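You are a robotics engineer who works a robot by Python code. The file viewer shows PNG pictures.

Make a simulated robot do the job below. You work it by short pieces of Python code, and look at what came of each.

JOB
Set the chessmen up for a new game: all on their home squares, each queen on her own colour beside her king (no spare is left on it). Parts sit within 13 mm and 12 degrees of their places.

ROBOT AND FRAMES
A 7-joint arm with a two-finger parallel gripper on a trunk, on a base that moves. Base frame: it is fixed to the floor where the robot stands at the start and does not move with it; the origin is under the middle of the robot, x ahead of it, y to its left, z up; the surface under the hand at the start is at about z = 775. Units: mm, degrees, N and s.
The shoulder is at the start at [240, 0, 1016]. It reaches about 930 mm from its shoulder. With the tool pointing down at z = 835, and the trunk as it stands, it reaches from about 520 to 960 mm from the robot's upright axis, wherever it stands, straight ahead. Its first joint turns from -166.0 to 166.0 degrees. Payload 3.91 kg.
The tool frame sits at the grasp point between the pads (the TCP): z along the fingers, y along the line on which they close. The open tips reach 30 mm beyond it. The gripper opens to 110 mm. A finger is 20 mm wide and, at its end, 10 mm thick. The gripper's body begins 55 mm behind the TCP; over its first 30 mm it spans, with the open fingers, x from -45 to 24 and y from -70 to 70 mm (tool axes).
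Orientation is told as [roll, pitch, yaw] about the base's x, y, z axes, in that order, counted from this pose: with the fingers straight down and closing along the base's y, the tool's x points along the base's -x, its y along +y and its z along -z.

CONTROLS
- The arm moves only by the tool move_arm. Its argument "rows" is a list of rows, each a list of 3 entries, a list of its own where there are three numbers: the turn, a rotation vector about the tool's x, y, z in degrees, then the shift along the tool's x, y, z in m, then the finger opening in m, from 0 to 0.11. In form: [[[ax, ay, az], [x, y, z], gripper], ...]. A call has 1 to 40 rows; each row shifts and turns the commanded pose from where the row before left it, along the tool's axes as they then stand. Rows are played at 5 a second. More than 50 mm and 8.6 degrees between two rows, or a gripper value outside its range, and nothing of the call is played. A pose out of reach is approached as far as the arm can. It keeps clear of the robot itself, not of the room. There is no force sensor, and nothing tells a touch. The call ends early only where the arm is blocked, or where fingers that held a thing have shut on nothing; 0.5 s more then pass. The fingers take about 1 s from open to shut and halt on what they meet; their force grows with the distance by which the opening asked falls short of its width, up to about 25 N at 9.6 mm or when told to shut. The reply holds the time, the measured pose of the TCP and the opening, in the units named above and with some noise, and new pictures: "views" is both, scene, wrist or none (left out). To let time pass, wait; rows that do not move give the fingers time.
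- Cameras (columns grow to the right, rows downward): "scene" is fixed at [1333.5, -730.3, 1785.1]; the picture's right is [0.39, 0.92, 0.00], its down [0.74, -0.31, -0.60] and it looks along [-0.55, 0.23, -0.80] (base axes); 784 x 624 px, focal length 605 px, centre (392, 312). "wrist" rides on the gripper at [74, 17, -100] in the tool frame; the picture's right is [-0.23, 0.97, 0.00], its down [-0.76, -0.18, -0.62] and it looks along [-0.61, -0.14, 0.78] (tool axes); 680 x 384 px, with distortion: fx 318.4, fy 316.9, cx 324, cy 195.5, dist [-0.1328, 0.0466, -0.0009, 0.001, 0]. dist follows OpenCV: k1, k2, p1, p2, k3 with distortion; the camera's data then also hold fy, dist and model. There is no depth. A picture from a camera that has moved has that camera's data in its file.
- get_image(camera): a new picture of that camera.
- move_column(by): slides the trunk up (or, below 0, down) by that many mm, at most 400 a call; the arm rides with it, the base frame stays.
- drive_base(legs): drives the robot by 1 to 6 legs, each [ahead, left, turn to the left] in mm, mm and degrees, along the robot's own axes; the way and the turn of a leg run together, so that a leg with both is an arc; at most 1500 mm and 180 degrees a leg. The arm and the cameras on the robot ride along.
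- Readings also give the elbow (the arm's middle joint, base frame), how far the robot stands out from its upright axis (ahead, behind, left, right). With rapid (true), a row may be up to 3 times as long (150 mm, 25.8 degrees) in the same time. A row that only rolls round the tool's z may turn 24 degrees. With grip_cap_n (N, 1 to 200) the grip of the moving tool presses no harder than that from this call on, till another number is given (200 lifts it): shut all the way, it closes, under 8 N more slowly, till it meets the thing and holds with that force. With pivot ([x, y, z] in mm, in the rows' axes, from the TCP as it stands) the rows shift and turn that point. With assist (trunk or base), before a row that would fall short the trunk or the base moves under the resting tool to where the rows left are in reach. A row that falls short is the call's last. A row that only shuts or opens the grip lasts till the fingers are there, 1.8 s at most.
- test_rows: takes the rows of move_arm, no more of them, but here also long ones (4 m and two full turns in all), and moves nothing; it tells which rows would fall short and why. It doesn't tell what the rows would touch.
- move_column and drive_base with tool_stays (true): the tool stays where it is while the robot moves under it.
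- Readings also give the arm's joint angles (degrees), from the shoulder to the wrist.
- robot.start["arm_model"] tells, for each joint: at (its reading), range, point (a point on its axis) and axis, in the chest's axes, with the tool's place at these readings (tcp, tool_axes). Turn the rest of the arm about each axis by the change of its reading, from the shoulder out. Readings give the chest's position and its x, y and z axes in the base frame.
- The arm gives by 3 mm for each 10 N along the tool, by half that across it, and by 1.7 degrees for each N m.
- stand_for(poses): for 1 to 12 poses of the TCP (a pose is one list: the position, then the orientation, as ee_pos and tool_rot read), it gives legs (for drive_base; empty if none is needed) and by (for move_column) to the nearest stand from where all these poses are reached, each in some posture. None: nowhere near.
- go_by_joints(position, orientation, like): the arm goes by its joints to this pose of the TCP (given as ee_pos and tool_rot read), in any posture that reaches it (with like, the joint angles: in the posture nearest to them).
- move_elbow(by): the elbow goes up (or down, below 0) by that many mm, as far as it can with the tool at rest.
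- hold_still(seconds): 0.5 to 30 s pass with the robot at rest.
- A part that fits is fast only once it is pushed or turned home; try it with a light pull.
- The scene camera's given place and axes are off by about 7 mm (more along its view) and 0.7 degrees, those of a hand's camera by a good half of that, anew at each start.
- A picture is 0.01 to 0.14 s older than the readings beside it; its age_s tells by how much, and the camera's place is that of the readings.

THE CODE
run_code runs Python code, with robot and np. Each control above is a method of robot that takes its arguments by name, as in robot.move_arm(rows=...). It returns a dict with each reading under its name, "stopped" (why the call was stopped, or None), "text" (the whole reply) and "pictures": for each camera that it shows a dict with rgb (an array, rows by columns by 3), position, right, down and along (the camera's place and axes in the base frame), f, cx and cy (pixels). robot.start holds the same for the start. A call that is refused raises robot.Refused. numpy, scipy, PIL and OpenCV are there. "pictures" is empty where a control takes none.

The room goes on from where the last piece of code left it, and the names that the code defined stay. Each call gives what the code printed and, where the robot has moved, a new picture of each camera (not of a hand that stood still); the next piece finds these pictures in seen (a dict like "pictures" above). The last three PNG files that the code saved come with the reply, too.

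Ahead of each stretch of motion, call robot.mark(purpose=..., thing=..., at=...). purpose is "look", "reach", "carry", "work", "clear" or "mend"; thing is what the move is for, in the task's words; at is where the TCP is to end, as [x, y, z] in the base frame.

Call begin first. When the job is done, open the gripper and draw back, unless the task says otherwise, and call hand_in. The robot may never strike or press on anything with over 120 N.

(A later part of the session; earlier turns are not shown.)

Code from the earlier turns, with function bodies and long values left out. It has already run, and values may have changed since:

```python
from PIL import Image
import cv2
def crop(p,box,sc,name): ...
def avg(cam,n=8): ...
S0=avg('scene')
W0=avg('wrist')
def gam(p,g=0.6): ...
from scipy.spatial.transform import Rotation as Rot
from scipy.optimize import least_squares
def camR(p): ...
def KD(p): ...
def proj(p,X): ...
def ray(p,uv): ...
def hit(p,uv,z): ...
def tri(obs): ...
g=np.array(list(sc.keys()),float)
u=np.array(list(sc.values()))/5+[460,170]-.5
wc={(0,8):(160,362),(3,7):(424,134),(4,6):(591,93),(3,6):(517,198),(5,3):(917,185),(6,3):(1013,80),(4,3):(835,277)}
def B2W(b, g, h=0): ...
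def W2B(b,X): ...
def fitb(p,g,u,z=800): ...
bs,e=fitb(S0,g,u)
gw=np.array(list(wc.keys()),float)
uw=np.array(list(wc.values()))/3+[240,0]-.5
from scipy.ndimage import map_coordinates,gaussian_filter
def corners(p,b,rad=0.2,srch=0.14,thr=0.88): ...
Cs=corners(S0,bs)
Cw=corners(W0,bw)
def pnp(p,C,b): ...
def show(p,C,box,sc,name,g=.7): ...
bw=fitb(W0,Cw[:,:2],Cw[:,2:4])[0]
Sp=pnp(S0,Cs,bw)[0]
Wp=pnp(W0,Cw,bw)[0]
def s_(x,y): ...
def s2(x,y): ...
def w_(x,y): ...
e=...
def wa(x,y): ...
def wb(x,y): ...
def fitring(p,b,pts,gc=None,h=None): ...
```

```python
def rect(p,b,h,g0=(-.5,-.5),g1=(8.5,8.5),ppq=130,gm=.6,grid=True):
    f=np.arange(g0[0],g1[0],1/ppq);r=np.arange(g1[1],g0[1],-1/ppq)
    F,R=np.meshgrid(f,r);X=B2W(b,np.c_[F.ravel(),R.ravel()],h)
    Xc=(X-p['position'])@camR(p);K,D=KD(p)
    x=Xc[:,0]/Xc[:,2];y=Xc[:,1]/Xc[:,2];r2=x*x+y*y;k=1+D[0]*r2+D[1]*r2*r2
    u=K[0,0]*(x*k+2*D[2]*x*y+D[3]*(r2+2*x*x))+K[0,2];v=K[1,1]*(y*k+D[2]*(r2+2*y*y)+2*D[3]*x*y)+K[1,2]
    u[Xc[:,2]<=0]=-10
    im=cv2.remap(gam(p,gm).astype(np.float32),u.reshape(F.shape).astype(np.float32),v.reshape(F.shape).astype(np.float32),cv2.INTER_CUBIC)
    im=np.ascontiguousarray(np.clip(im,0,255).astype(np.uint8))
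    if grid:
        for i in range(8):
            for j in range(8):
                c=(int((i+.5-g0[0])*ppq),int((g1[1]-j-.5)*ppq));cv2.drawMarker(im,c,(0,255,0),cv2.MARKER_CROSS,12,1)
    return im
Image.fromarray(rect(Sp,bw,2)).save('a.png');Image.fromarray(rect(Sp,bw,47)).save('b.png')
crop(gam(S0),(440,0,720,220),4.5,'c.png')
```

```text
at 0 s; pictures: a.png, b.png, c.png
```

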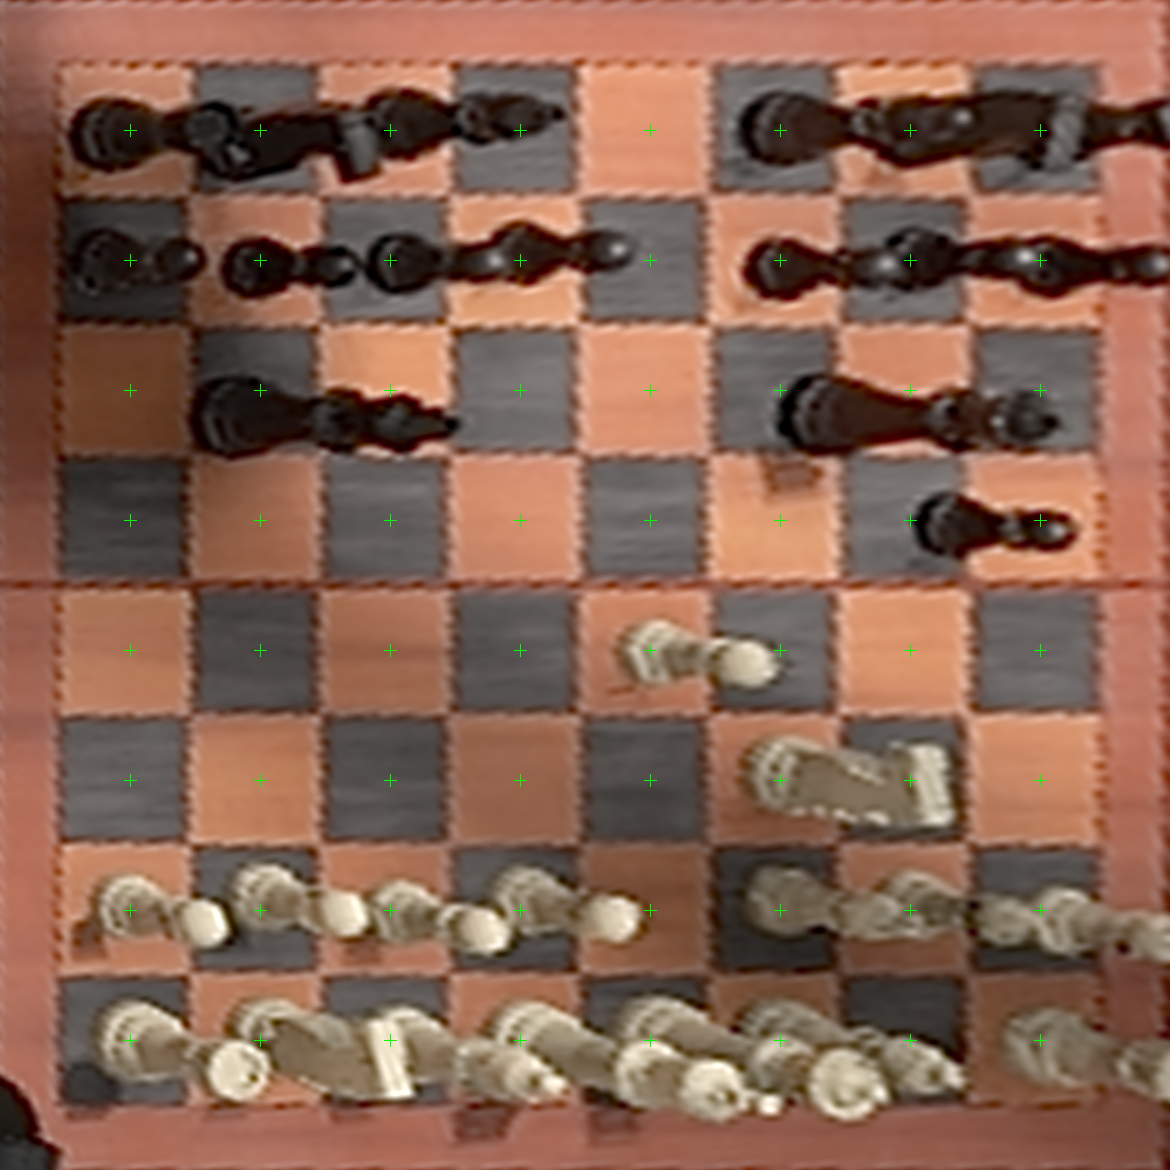

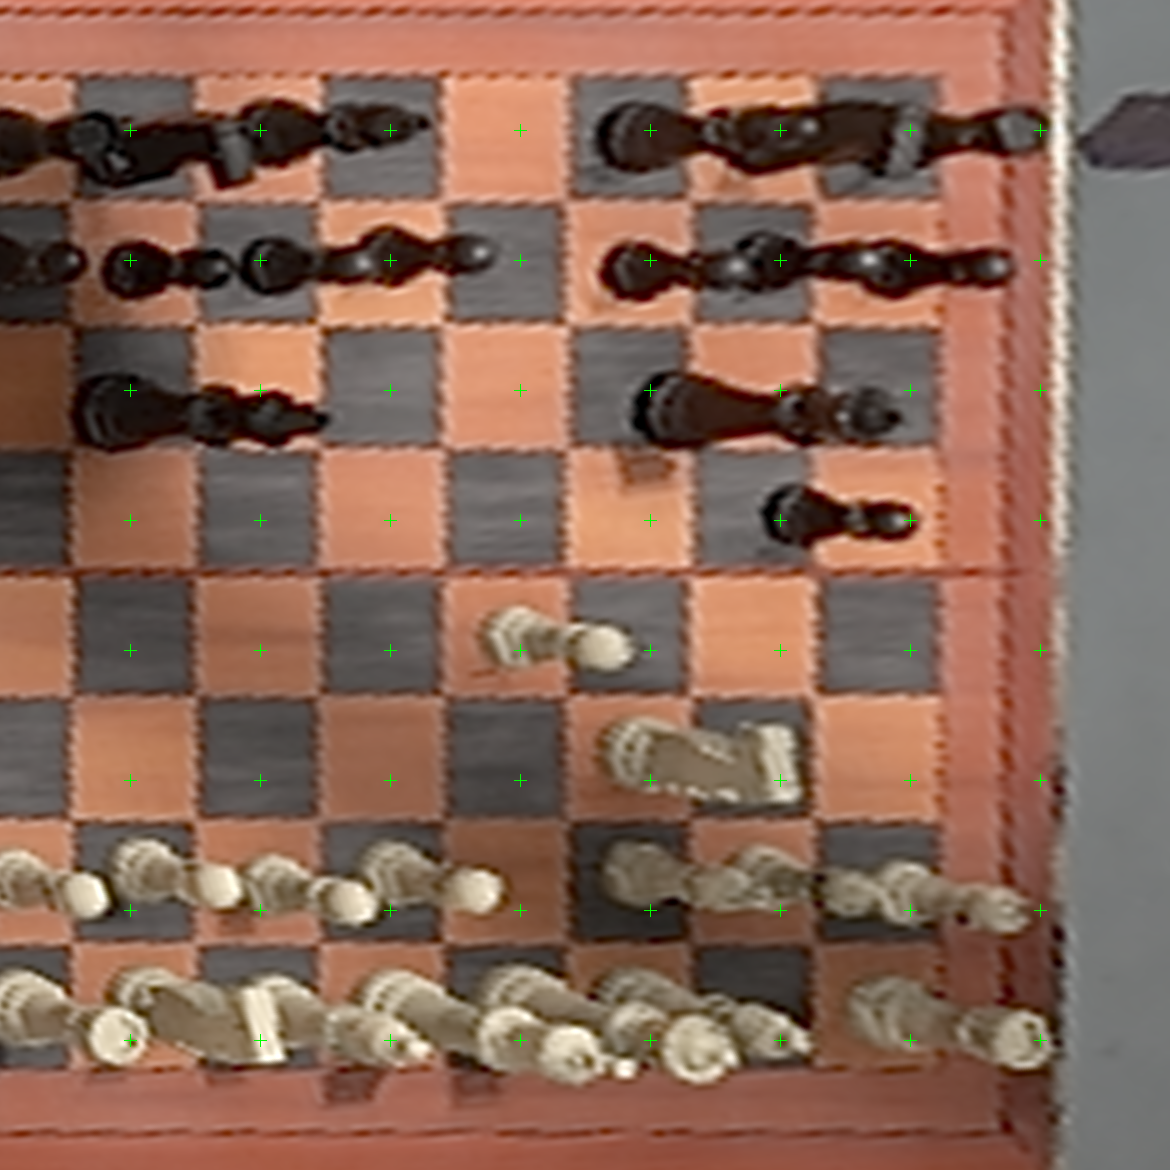

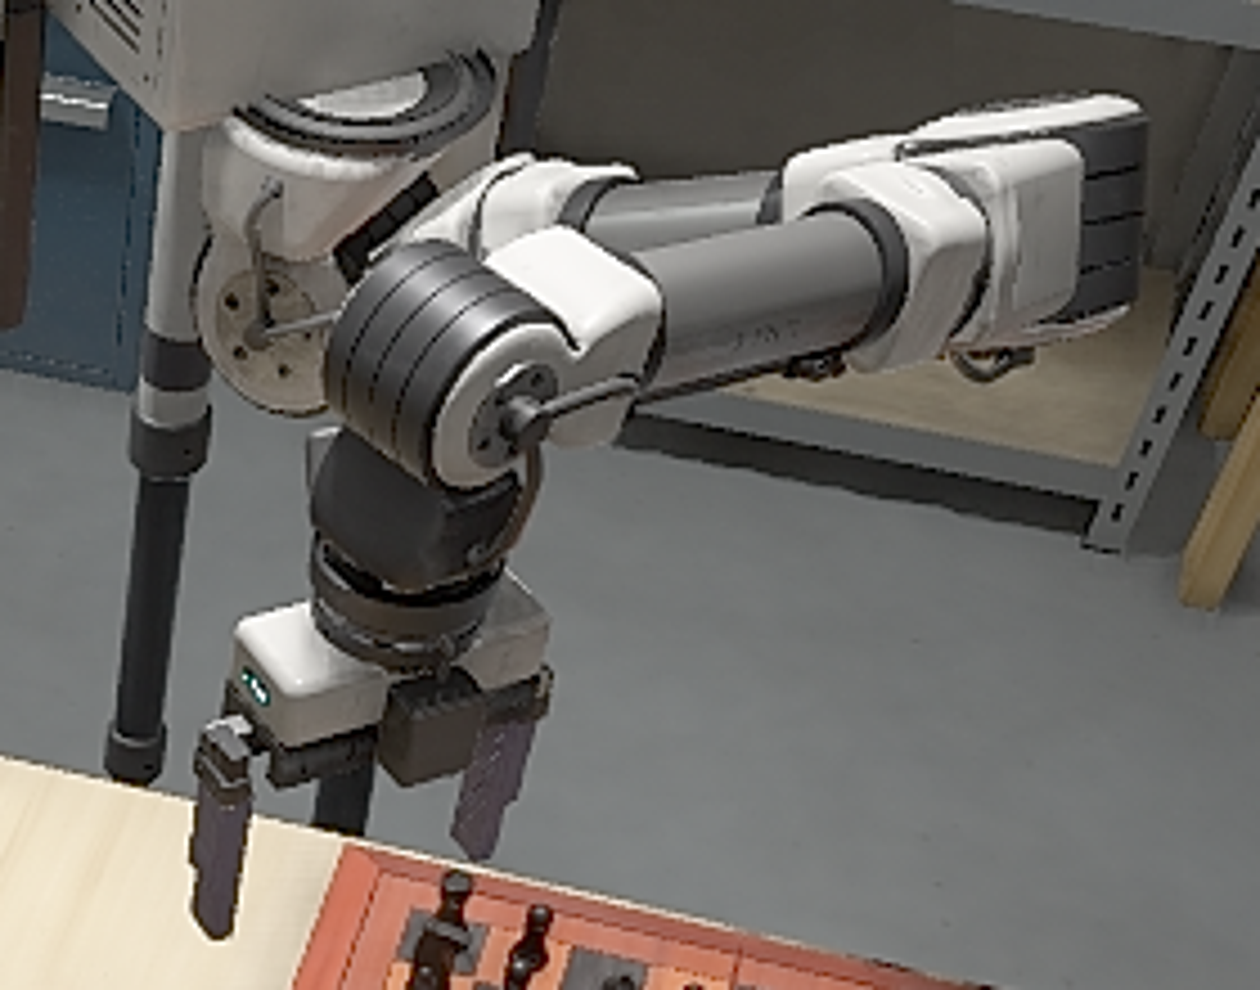

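```python
R0=np.diag([-1.,1,-1])
def toolR(rpy): return Rot.from_euler('xyz',rpy,degrees=True).as_matrix()@R0
st=robot.start
Rt=toolR(st['tool_rot']);pt=np.array(st['ee_pos'])
w=st['pictures']['wrist']
print(Rt.T@(w['position']-pt)); 
with np.printoptions(precision=4): print(Rt.T@camR(w), R0.T@camR(w), W0['position'],w['position'])
pts=np.array([[x,y,z] for x in(-10,10) for y in(-65,-55,55,65) for z in (30,)]+[[x,y,z] for x in(-10,10) for y in(-55,55) for z in (0,-30)])
uv=proj(w,pt+pts@Rt.T);print(np.c_[pts,uv])
show(W0,uv,(90,140,240,290),7,'a.png');show(W0,uv,(420,90,570,240),7,'b.png')
```

```text
[ 73.4   18.27 -99.77]
[[-0.2281 -0.7604 -0.6081]
 [ 0.9736 -0.1771 -0.1437]
 [ 0.0016 -0.6249  0.7807]] [[-0.2281 -0.7604 -0.6081]
 [ 0.9736 -0.1782 -0.1424]
 [-0.0001 -0.6246  0.781 ]] [ 560.1 -191.  1143.3] [ 560.1 -191.  1143.3]
[[-10.   -65.    30.   206.21 189.9 ]
 [-10.   -55.    30.   223.38 186.43]
 [-10.    55.    30.   440.98 144.27]
 [-10.    65.    30.   462.08 140.36]
 [ 10.   -65.    30.   188.42 158.57]
 [ 10.   -55.    30.   206.53 154.37]
 [ 10.    55.    30.   440.22 105.13]
 [ 10.    65.    30.   463.05 100.8 ]
 [-10.   -55.     0.   207.06 226.81]
 [-10.   -55.   -30.   185.52 282.05]
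 [-10.    55.     0.   462.53 181.81]
 [-10.    55.   -30.   492.6  236.08]
 [ 10.   -55.     0.   185.46 192.62]
 [ 10.   -55.   -30.   156.56 247.06]
 [ 10.    55.     0.   464.34 138.23]
 [ 10.    55.   -30.   499.89 188.82]]
at 0 s; pictures: a.png, b.png
```

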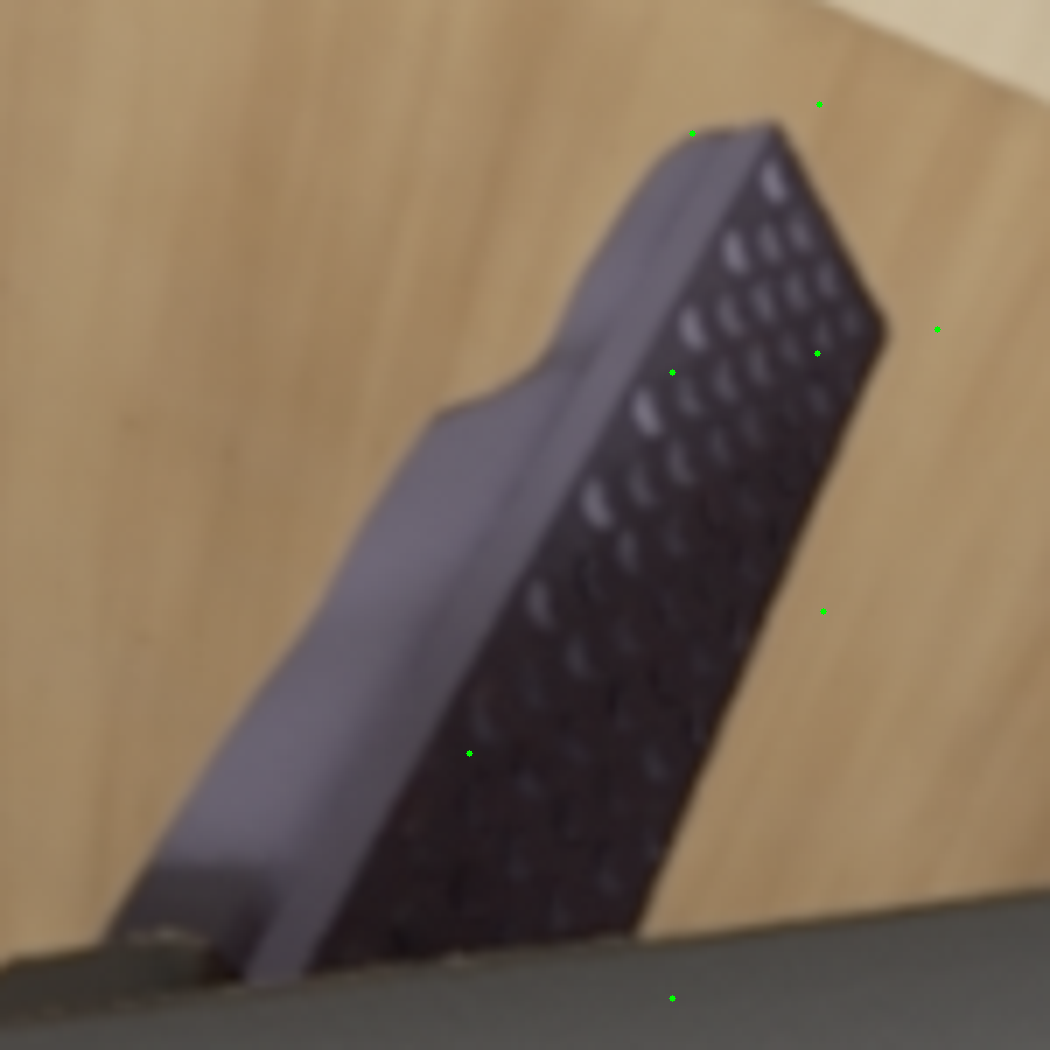

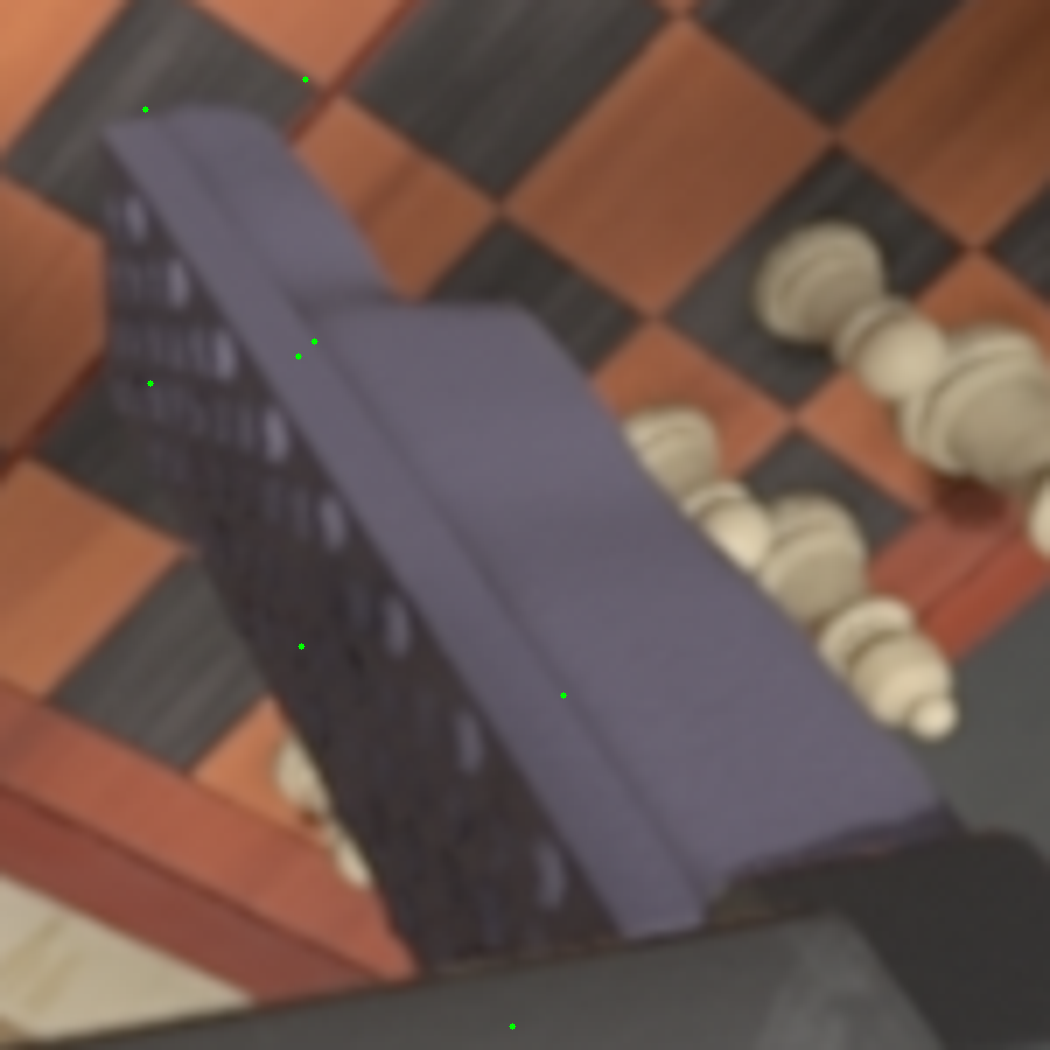

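```python
Tc=np.array([73.5,17.2,-100.]); Rc=R0.T@camR(w)
def toolpose(p):
    R=camR(p)@Rc.T; return p['position']-R@Tc,R
def fixcam(p,x,tp=None):
    P,R=tp if tp is not None else toolpose(p)
    q=dict(p);M=R@Rot.from_rotvec(np.radians(x[:3])).as_matrix()@Rc
    q['right'],q['down'],q['along']=M.T;q['position']=P+R@(Tc+x[3:6]);return q
fa=lambda x,y:np.array([x,y])/7+[90,140]-.5
fb=lambda x,y:np.array([x,y])/7+[420,90]-.5
FP=[([10,-55,30],fa(775,119)),([-10,-55,30],fa(891,328)),([10,55,30],fb(103,128))]
FL=[([10,-55],fa(300,975)),([-10,-55],fa(636,935)),([10,55],fb(625,935)),([-10,55],fb(418,970)),([-10,55],fb(195,550))]
views=[(W0,Cw)]
def calib(verbose=True):
    global HE,BD
    n=len(views)
    def res(x):
        r=[x[:3]/.4,x[3:6]/3.5]
        for i,(p,C) in enumerate(views):
            d=x[13+6*i:19+6*i];P,R=toolpose(p)
            q=fixcam(p,x,(P+d[3:],Rot.from_rotvec(np.radians(d[:3])).as_matrix()@R))
            r+=[(proj(q,B2W(x[6:11],C[:,:2]))-C[:,2:4]).ravel()/.3,d[:3]/.06,d[3:]/.4]
        q=fixcam(W0,x,(np.zeros(3),np.eye(3)))
        for X,uv in FP: r.append((proj(q,[X[0]+np.sign(X[0])*x[11],X[1],X[2]+x[12]])[0]-uv)/.7)
        for X,uv in FL:
            a,b=proj(q,[[X[0]+np.sign(X[0])*x[11],X[1],z] for z in(10,-38)]);t=(b-a)/np.linalg.norm(b-a);e=uv-a
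            r.append([(t[0]*e[1]-t[1]*e[0])/.8])
        r.append(x[11:13]/.5)
        return np.concatenate(r)
    s=least_squares(res,np.r_[np.zeros(6),bw,0,0,np.zeros(6*n)],loss='soft_l1')
    sd=np.sqrt(np.diag(np.linalg.inv(s.jac.T@s.jac)))
    HE=s.x[:6];BD=s.x[6:11]
    if verbose: print('HE',HE,'sd',sd[:6],'\nboard',BD,'sd',sd[6:11],'finger',s.x[11:13],'last view',s.x[-6:],'fres',s.fun[-13:-2])
calib()
q=fixcam(W0,HE,(np.zeros(3),np.eye(3)))
for uv in [fb(260,118),fb(395,298),fb(525,310),fb(690,520),fb(940,795)]:
    d=ray(q,uv)[0];print('finger outline',q['position']+d*(10-q['position'][0])/d[0])
cmdP,cmdR=toolpose(W0);cmdG=110.
def plan(wps,yaw=None,grip=None,v=200,acc=450,rad=25,vend=None,turn=(0,1),gr=(0,.7),P0=None,Rs=None,G0=None):
    P0=cmdP if P0 is None else P0;Rs=cmdR if Rs is None else Rs;G0=cmdG if G0 is None else G0
    W=[np.array(P0,float)]+[np.array(x,float) for x in wps];pts=[W[0]]
    for i in range(1,len(W)-1):
        a=W[i-1]-W[i];b=W[i+1]-W[i];la=np.linalg.norm(a);lb=np.linalg.norm(b)
        A=W[i]+a/la*min(rad,la*.5);B=W[i]+b/lb*min(rad,lb*.5)
        pts+=[(1-t)**2*A+2*t*(1-t)*W[i]+t*t*B for t in np.linspace(0,1,12)]
    pts=np.array(pts+[W[-1]]);s=np.r_[0,np.cumsum(np.linalg.norm(np.diff(pts,axis=0),axis=1))];L=max(s[-1],1e-6)
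    R1=Rs if yaw is None else toolR([0,0,yaw]);rv=Rot.from_matrix(Rs.T@R1).as_rotvec();G1=G0 if grip is None else grip
    n=max(2,int(np.ceil(max(1.5*L/v,np.sqrt(6*L/acc))*5)))
    while True:
        t=np.arange(1,n+1)/n;u=3*t*t-2*t**3;rows=[];P=W[0];R=Rs
        for ui in u:
            Pn=np.array([np.interp(ui*L,s,pts[:,k]) for k in range(3)])
            Rn=Rs@Rot.from_rotvec(rv*np.clip((ui-turn[0])/(turn[1]-turn[0]),0,1)).as_matrix()
            G=G0+(G1-G0)*np.clip((ui-gr[0])/(gr[1]-gr[0]),0,1)
            rows.append([np.degrees(Rot.from_matrix(R.T@Rn).as_rotvec()).tolist(),(R.T@(Pn-P)/1000).tolist(),float(G)/1000]);P,R=Pn,Rn
        if max(np.linalg.norm(r[0]) for r in rows)<8.3 and max(np.linalg.norm(r[1]) for r in rows)<.048: break
        n+=1
    return rows,P,R,G1
def report(r):
    print('stopped',r['stopped'],'t',r['time'],'ee',r['ee_pos'],r['tool_rot'],'gap',r['finger_gap'],'cmd',cmdP,'J',r['joint angles'],'elbow',r['elbow'])
    if 'wrist' in r['pictures']: print('  tool by camera',toolpose(r['pictures']['wrist'])[0])
def go(wps,**k):
    global cmdP,cmdR,cmdG,last
    rows,P,R,G=plan(wps,**k)
    last=robot.move_arm(rows=rows,views='wrist');cmdP,cmdR,cmdG=P,R,G;report(last)
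    if last['stopped']: raise RuntimeError(last['text'])
    return last
def at(g,tip): return B2W(BD,g,tip+30)[0]
for g_,y_ in [((1.3,5.3),-8),((4.5,7.5),-8),((3.5,.5),-8),((6.5,.5),47)]:
    print(robot.test_rows(rows=plan([at(g_,110),at(g_,20)],yaw=y_,grip=36)[0])['text'])
```

```text
HE [ 0.29 -0.1  -0.1  -0.38  4.39  1.39] sd [0.14 0.16 0.21 0.34 0.52 0.73] 
board [704.99 -28.19 790.9  137.34  41.67] sd [ 516192.73  565844.59 1253866.78       0.22  148856.94] finger [-0.56 -0.03] last view [-0.01 -0.   -0.   -0.   -0.   -0.  ] fres [ 0.34 -0.17 -0.04  0.36 -0.09 -0.05 -0.09 -0.05  0.13 -0.5   0.46]
finger outline [10.   63.54 26.23]
finger outline [10.   63.05  3.24]
finger outline [10.   68.47 -0.13]
finger outline [ 10.    67.84 -19.37]
finger outline [ 10.    68.56 -38.41]
every row is in reach
every row is in reach
every row is in reach
every row is in reach
at 0 s; pictures: scene, wrist
```

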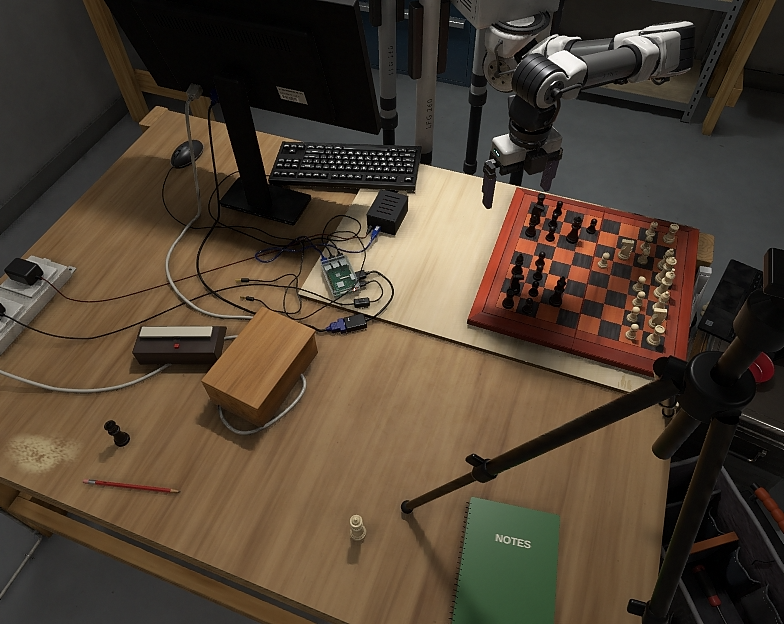

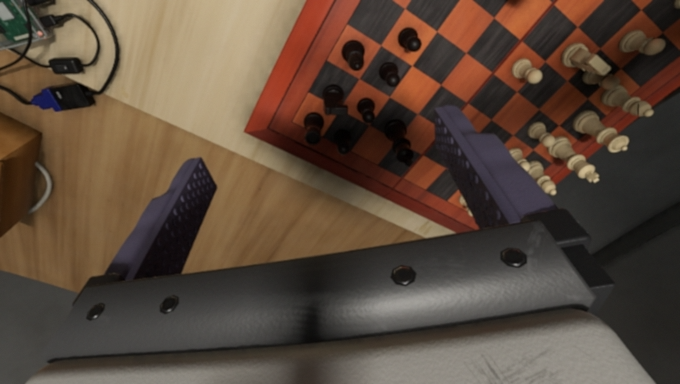

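```python
BD=fitb(fixcam(W0,HE),Cw[:,:2],Cw[:,2:4],800)[0];print(BD)
gK=(1.31,5.29)
robot.mark(purpose='reach',thing='black king',at=at(gK,36).tolist())
go([at(gK,108)],yaw=-22,grip=38,gr=(0,1))
def look(add=True,n=6):
    global Wn,Wq,Cn
    Wn=avg('wrist',n);q=fixcam(Wn,HE)
    Cn=corners(q,BD,srch=.2,thr=.9)
    if len(Cn)>=4:
        q2=pnp(q,Cn,BD)[0];Cn=corners(q2,BD,rad=.13,srch=.04,thr=.92)
    print('corners',len(Cn),'tool',toolpose(Wn)[0])
    if add and len(Cn)>=4: views.append((Wn,Cn));calib()
    Wq,x,e=pnp(fixcam(Wn,HE),Cn,BD);print('pnp',x,e)
look()
show(Wn,Cn[:,2:4],(0,0,680,384),2,'a.png')
```

```text
[701.26 -32.24 800.   137.34  40.59]
stopped None t 2.0 ee [746.3, -144.8, 937.2] [0.1, 0.3, -22.1] gap 37.5 cmd [ 746.07 -144.75  938.  ] J [-32.2, 101.6, 82.2, 94.1, 77.7, 97.0, 138.7] elbow [557.3, 156.2, 1092.0]
  tool by camera [ 747.32 -144.2   937.29]
corners 10 tool [ 747.32 -144.2   937.29]
HE [ 0.26 -0.08 -0.11 -0.4   4.32  1.31] sd [0.11 0.13 0.17 0.31 0.39 0.71] 
board [702.68 -30.26 795.51 137.42  41.1 ] sd [0.76 0.74 1.29 0.18 0.17] finger [-0.56 -0.03] last view [ 0.02 -0.01 -0.04  0.06  0.03  0.1 ] fres [ 0.35 -0.16 -0.05  0.37 -0.18 -0.01 -0.07 -0.05  0.19 -0.5   0.4 ]
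pnp [ 0.06 -0.04 -0.06 -0.04 -0.15  0.05] 0.1730337871996107
at 2 s; pictures: scene, wrist, a.png
```

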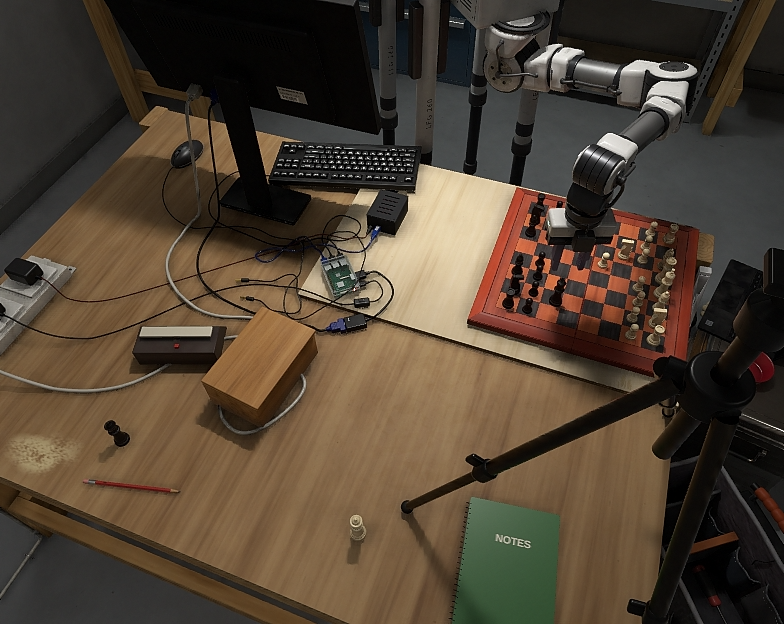

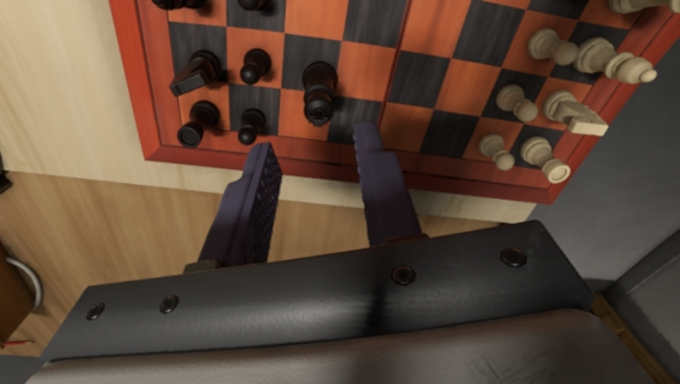

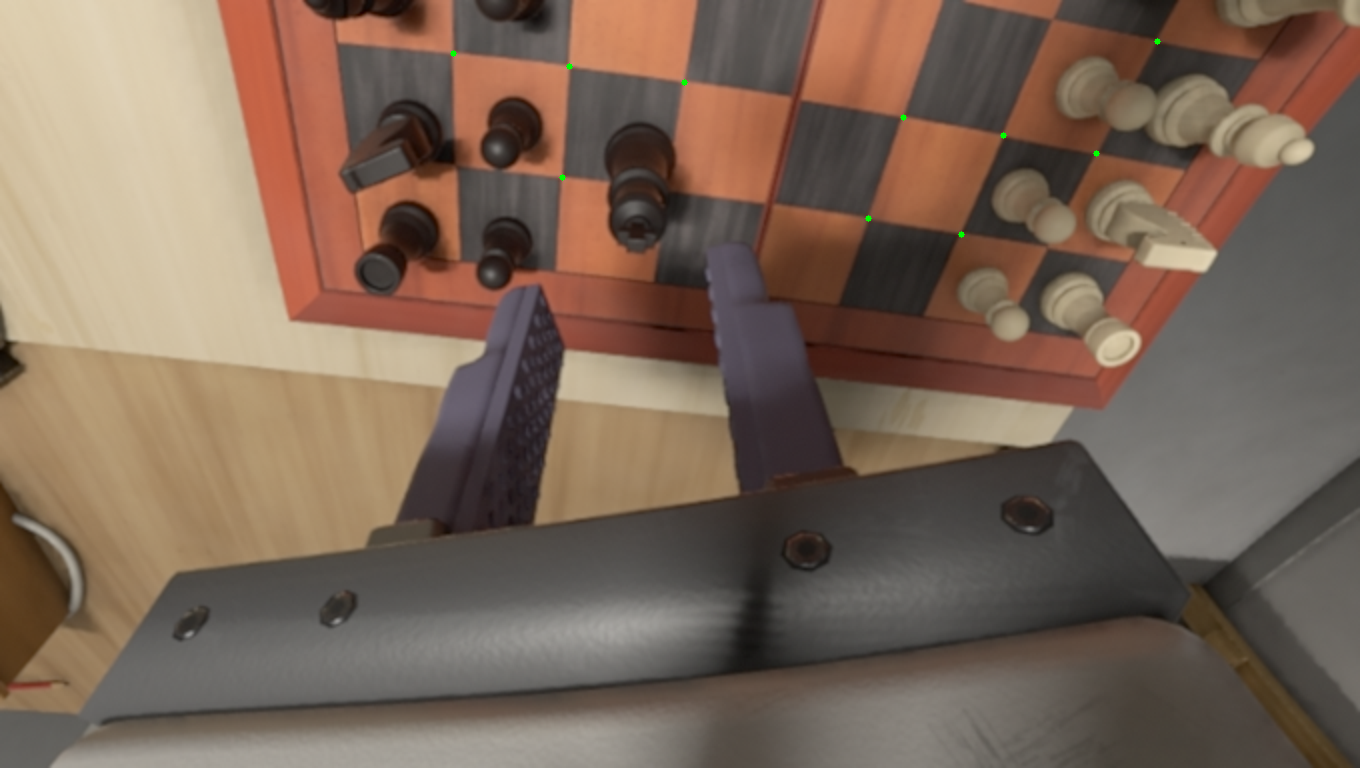

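```python
def rv(p,c,h=2,half=.8,r=None,gm=.5,ppq=300):
    im=rect(p,BD,h,(c[0]-half,c[1]-half),(c[0]+half,c[1]+half),ppq,gm,False);m=int(half*ppq)
    cv2.drawMarker(im,(m,m),(0,255,0),cv2.MARKER_CROSS,14,1)
    if r: cv2.circle(im,(m,m),int(round(r/BD[4]*ppq)),(0,255,0),1)
    return im[:2*m,:2*m]
Wp=pnp(fixcam(W0,HE),Cw,BD)[0];Sp=pnp(S0,Cs,BD)[0]
Image.fromarray(np.vstack([np.hstack([rv(Wq,gK,2,r=13.5),rv(Wq,gK,42.5,r=10.5),rv(Wq,gK,62,r=9.5)]),np.hstack([rv(Wq,gK,78,r=3),rv(Wq,(1.5,7.5),2,r=13),rv(Wq,(1.5,.5),47,r=13)])])).save('a.png')
crop(gam(Wn,.45),(280,50,360,140),10,'b.png')
```

```text
at 2 s; pictures: a.png, b.png
```

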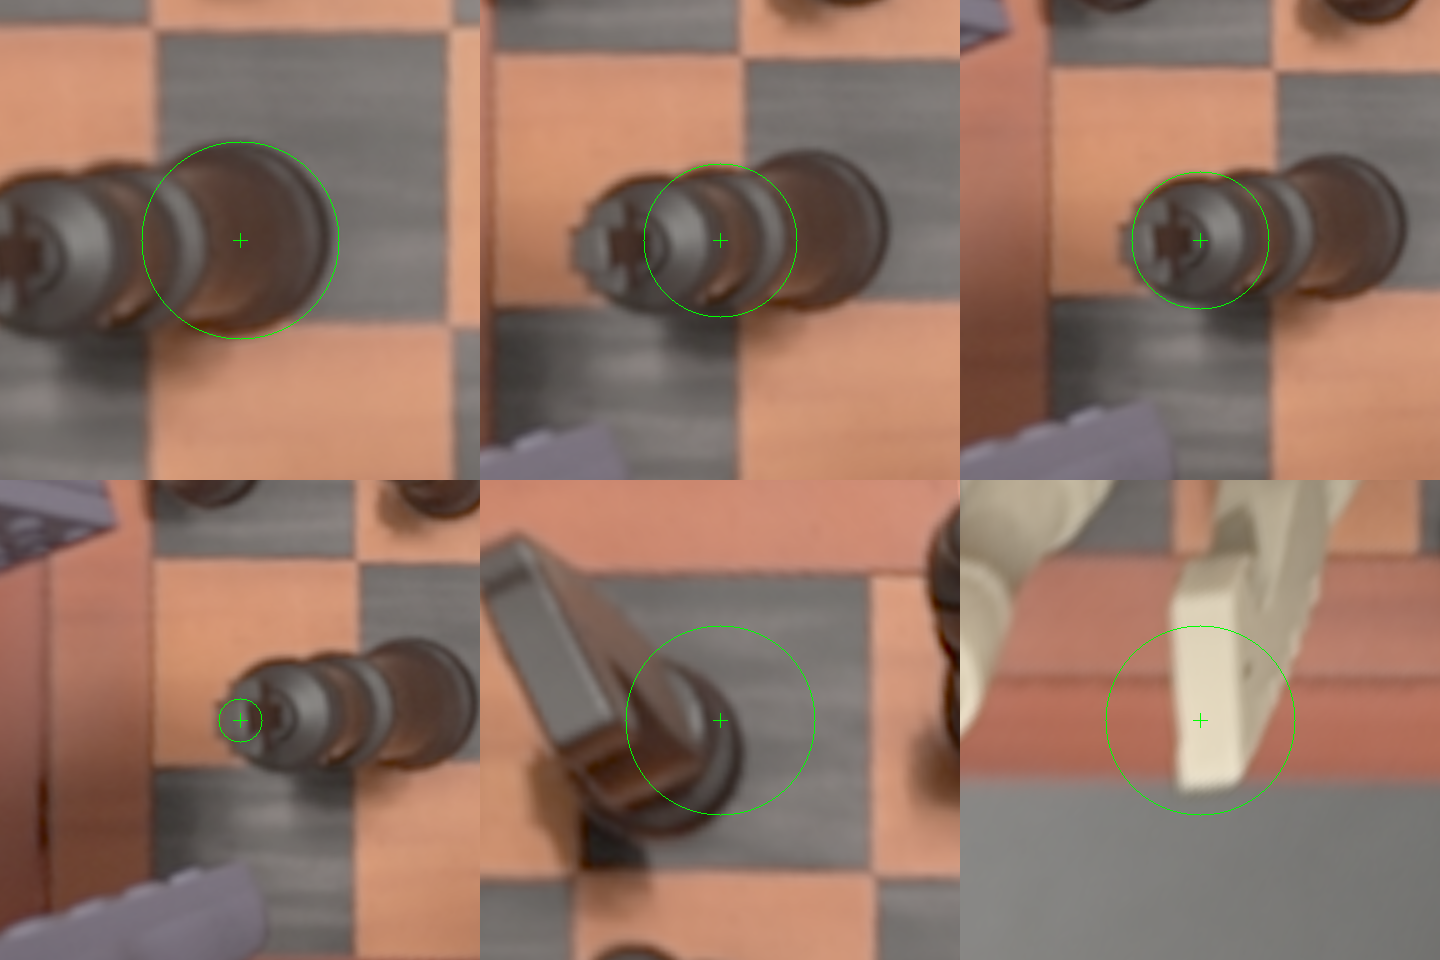

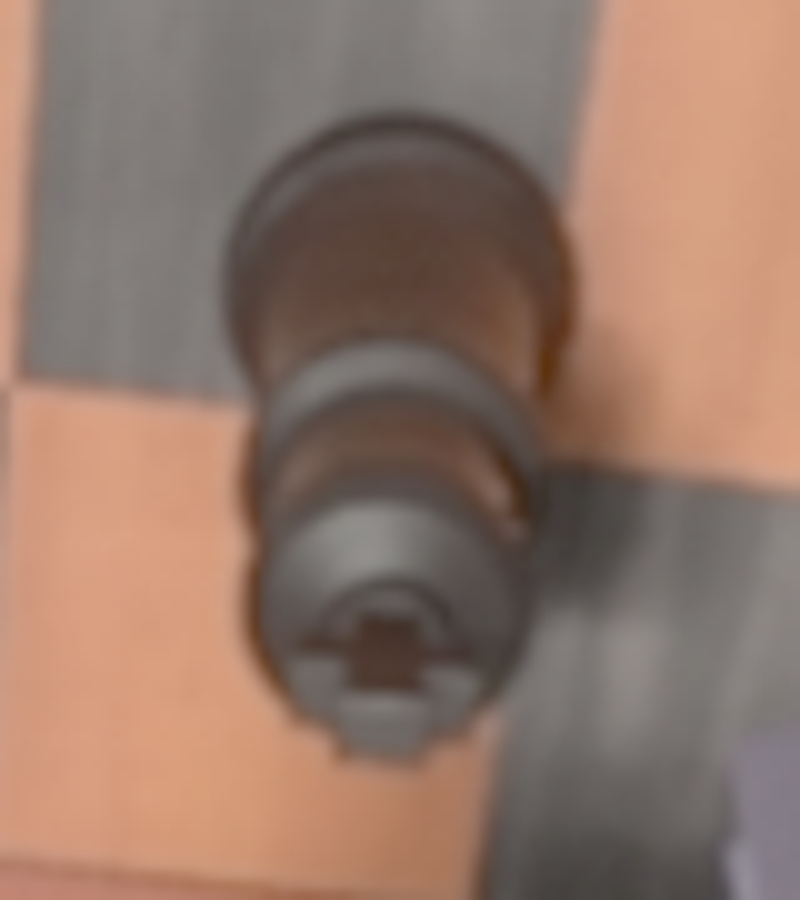

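```python
def grip(g,cap=None):
    global cmdG,last
    k={} if cap is None else dict(grip_cap_n=cap)
    last=robot.move_arm(rows=[[[0,0,0],[0,0,0],g/1000]],views='wrist',**k);cmdG=g;report(last)
gK=(1.30,5.29);OFF=np.array([1.,.4,-.5])
robot.mark(purpose='reach',thing='black king',at=at(gK,35).tolist())
go([at(gK,35)-OFF],v=120,acc=350)
err=toolpose(last['pictures']['wrist'])[0]-at(gK,35);print(err)
pre=last['pictures']['wrist']
if np.abs(err).max()<2.5: grip(0,12)
look()
Image.fromarray(np.hstack([gam(pre,.5)[30:280,200:450],gam(Wn,.5)[30:280,200:450]]).astype(np.uint8)).resize((1500,750),Image.BICUBIC).save('a.png')
```

```text
stopped None t 3.7 ee [746.7, -145.2, 862.0] [0.1, 0.2, -22.0] gap 37.5 cmd [ 747.53 -144.8   861.01] J [-32.7, 96.1, 88.2, 96.9, 83.7, 91.3, 137.6] elbow [561.6, 161.4, 1053.1]
  tool by camera [ 747.17 -143.69  861.39]
[-1.35  0.71  0.88]
stopped None t 5.4 ee [746.7, -144.9, 861.8] [0.1, 0.2, -22.0] gap 18.7 cmd [ 747.53 -144.8   861.01] J [-32.7, 96.1, 88.2, 96.9, 83.7, 91.3, 137.7] elbow [561.6, 161.4, 1053.1]
  tool by camera [ 747.18 -143.48  861.19]
corners 9 tool [ 747.18 -143.48  861.19]
HE [ 0.22 -0.05 -0.19 -0.39  4.12  1.23] sd [0.08 0.12 0.17 0.29 0.36 0.69] 
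board [701.92 -30.24 796.66 137.5   40.99] sd [0.73 0.58 1.04 0.17 0.13] finger [-0.56 -0.02] last view [-0.02 -0.01 -0.    0.43 -0.33 -0.23] fres [ 0.36 -0.28 -0.1   0.31 -0.18  0.19 -0.12 -0.09  0.34 -0.5   0.31]
pnp [-0.09 -0.1   0.    0.16 -0.11 -0.43] 0.16265887673027987
at 5 s; pictures: scene, wrist, a.png
```

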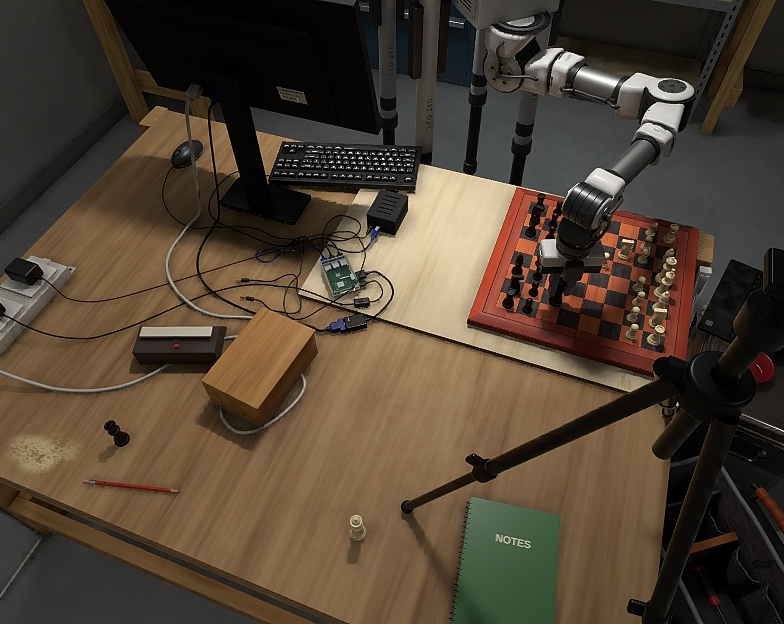

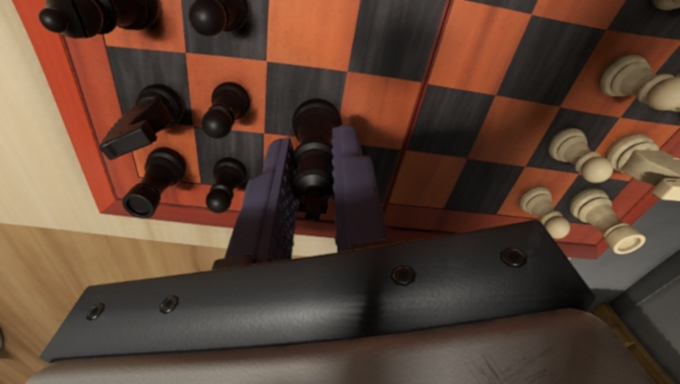

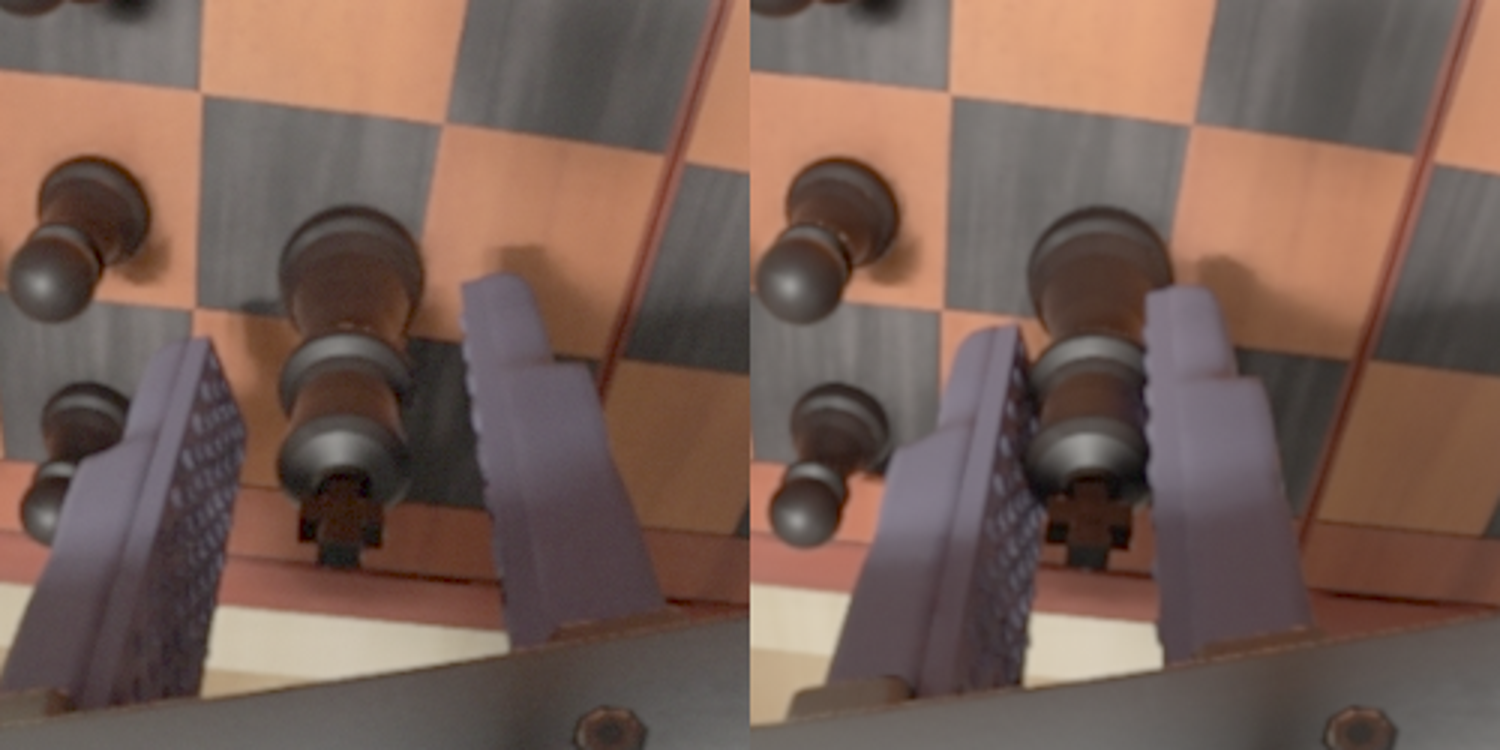

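```python
def holdinfo(g):
    global held,Wh
    P,R=toolpose(Wn);held=R.T@(B2W(BD,g)[0]-P);Wh=Wn;print('base of piece in tool',held)
def carry(g,thing,lift=60,yaw=None,dz=.3,via=[]):
    R=cmdR if yaw is None else toolR([0,0,yaw])
    T=B2W(BD,g)[0]-R@(held*[1,0,1])-OFF+[0,0,dz]
    robot.mark(purpose='carry',thing=thing,at=T.tolist())
    V=[np.r_[B2W(BD,v)[0][:2],T[2]+lift] for v in via]
    go([cmdP+[0,0,lift]]+V+[T+[0,0,lift],T],yaw=yaw,v=170,acc=300,rad=24,turn=(.2,.78))
def cmp(a,b,name='a.png'):
    Image.fromarray(np.hstack([gam(a,.5)[0:280,180:460],gam(b,.5)[0:280,180:460]]).astype(np.uint8)).resize((1568,784),Image.BICUBIC).save(name)
OFF=np.array([0,.5,.2])
holdinfo(gK)
carry((4.5,7.5),'black king')
look();cmp(Wh,Wn)
```

```text
base of piece in tool [-1.02 -0.4  64.52]
stopped stopped in row 12: the arm was blocked; the commanded pose is now the measured one t 8.6 ee [587.0, -122.8, 873.1] [0.1, 0.0, -21.9] gap 16.6 cmd [ 588.94 -122.3   861.28] J [-45.6, 98.1, 83.3, 128.9, 79.5, 90.2, 118.2] elbow [513.7, 230.9, 1071.8]
  tool by camera [ 587.49 -123.09  873.9 ]
Traceback (most recent call last):
  File "code13", line 15, in <module>
    carry((4.5,7.5),'black king')
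    ~~~~~^^^^^^^^^^^^^^^^^^^^^^^^
  File "code13", line 10, in carry
    go([cmdP+[0,0,lift]]+V+[T+[0,0,lift],T],yaw=yaw,v=170,acc=300,rad=24,turn=(.2,.78))
    ~~^^^^^^^^^^^^^^^^^^^^^^^^^^^^^^^^^^^^^^^^^^^^^^^^^^^^^^^^^^^^^^^^^^^^^^^^^^^^^^^^^
  File "code9", line 66, in go
    if last['stopped']: raise RuntimeError(last['text'])
                        ^^^^^^^^^^^^^^^^^^^^^^^^^^^^^^^^
RuntimeError: time: 8.6
ee_pos: [587.0, -122.8, 873.1]
tool_rot: [0.1, 0.0, -21.9]
finger_gap: 16.6
joint angles: [-45.6, 98.1, 83.3, 128.9, 79.5, 90.2, 118.2]
elbow: [513.7, 230.9, 1071.8]
joints allow a turn about the tool's z of: [50.0, -290.0]
trunk travel left (down, up): [-532.0, 151.0]
robot x, y, heading: [0.1, 3.3, 0.1]
stands out: [635.0, 340.0, 340.0, 340.0]
chest position: [139.6, 0.6, 1016.2]
chest axes: [[1.0, 0.0, 0.0003], [0.0, 1.0, -0.0001], [-0.0003, 0.0001, 1.0]]
stopped in row 12: the arm was blocked; the commanded pose is now the measured one
at 9 s; pictures: scene, wrist
```

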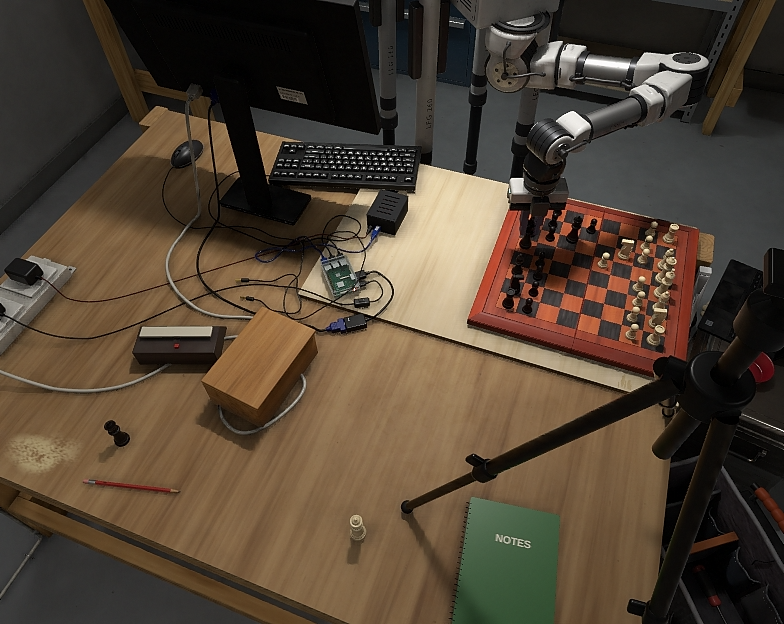

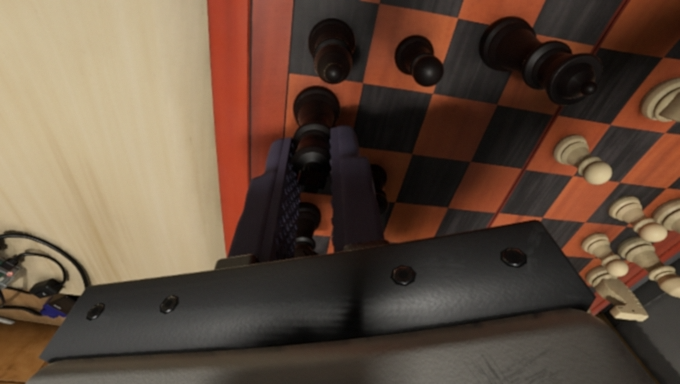

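```python
look();cmp(Wh,Wn)
P,R=toolpose(Wn);print(P,W2B(BD,P))
print(len(plan([np.array([747.5,-144.8,921]),np.array([588.9,-122.3,921]),np.array([588.9,-122.3,861])],v=170,acc=300,rad=24,P0=[747.5,-144.8,861])[0]))
g_=(4.5,7.5)
Image.fromarray(np.hstack([rv(Wq,g_,2,r=13),rv(Wq,g_,42.5,r=10),rv(Wq,g_,62,r=9)])).save('b.png')
Sn=avg('scene');crop(gam(Sn),(490,185,610,325),7,'c.png')
```

```text
corners 10 tool [ 587.49 -123.09  873.9 ]
HE [ 0.22 -0.07 -0.18 -0.37  4.14  1.26] sd [0.07 0.09 0.14 0.26 0.31 0.67] 
board [702.03 -30.17 796.82 137.46  41.  ] sd [0.58 0.4  0.89 0.14 0.11] finger [-0.56 -0.02] last view [-0.02  0.    0.05  0.06 -0.08 -0.23] fres [ 0.31 -0.27 -0.13  0.31 -0.19  0.13 -0.09 -0.09  0.32 -0.5   0.32]
pnp [-0.07 -0.07  0.08 -0.12 -0.01 -0.54] 0.11421697491602484
[ 587.49 -123.09  873.9 ] [[4.53 7.56]]
12
at 9 s; pictures: a.png, b.png, c.png
```

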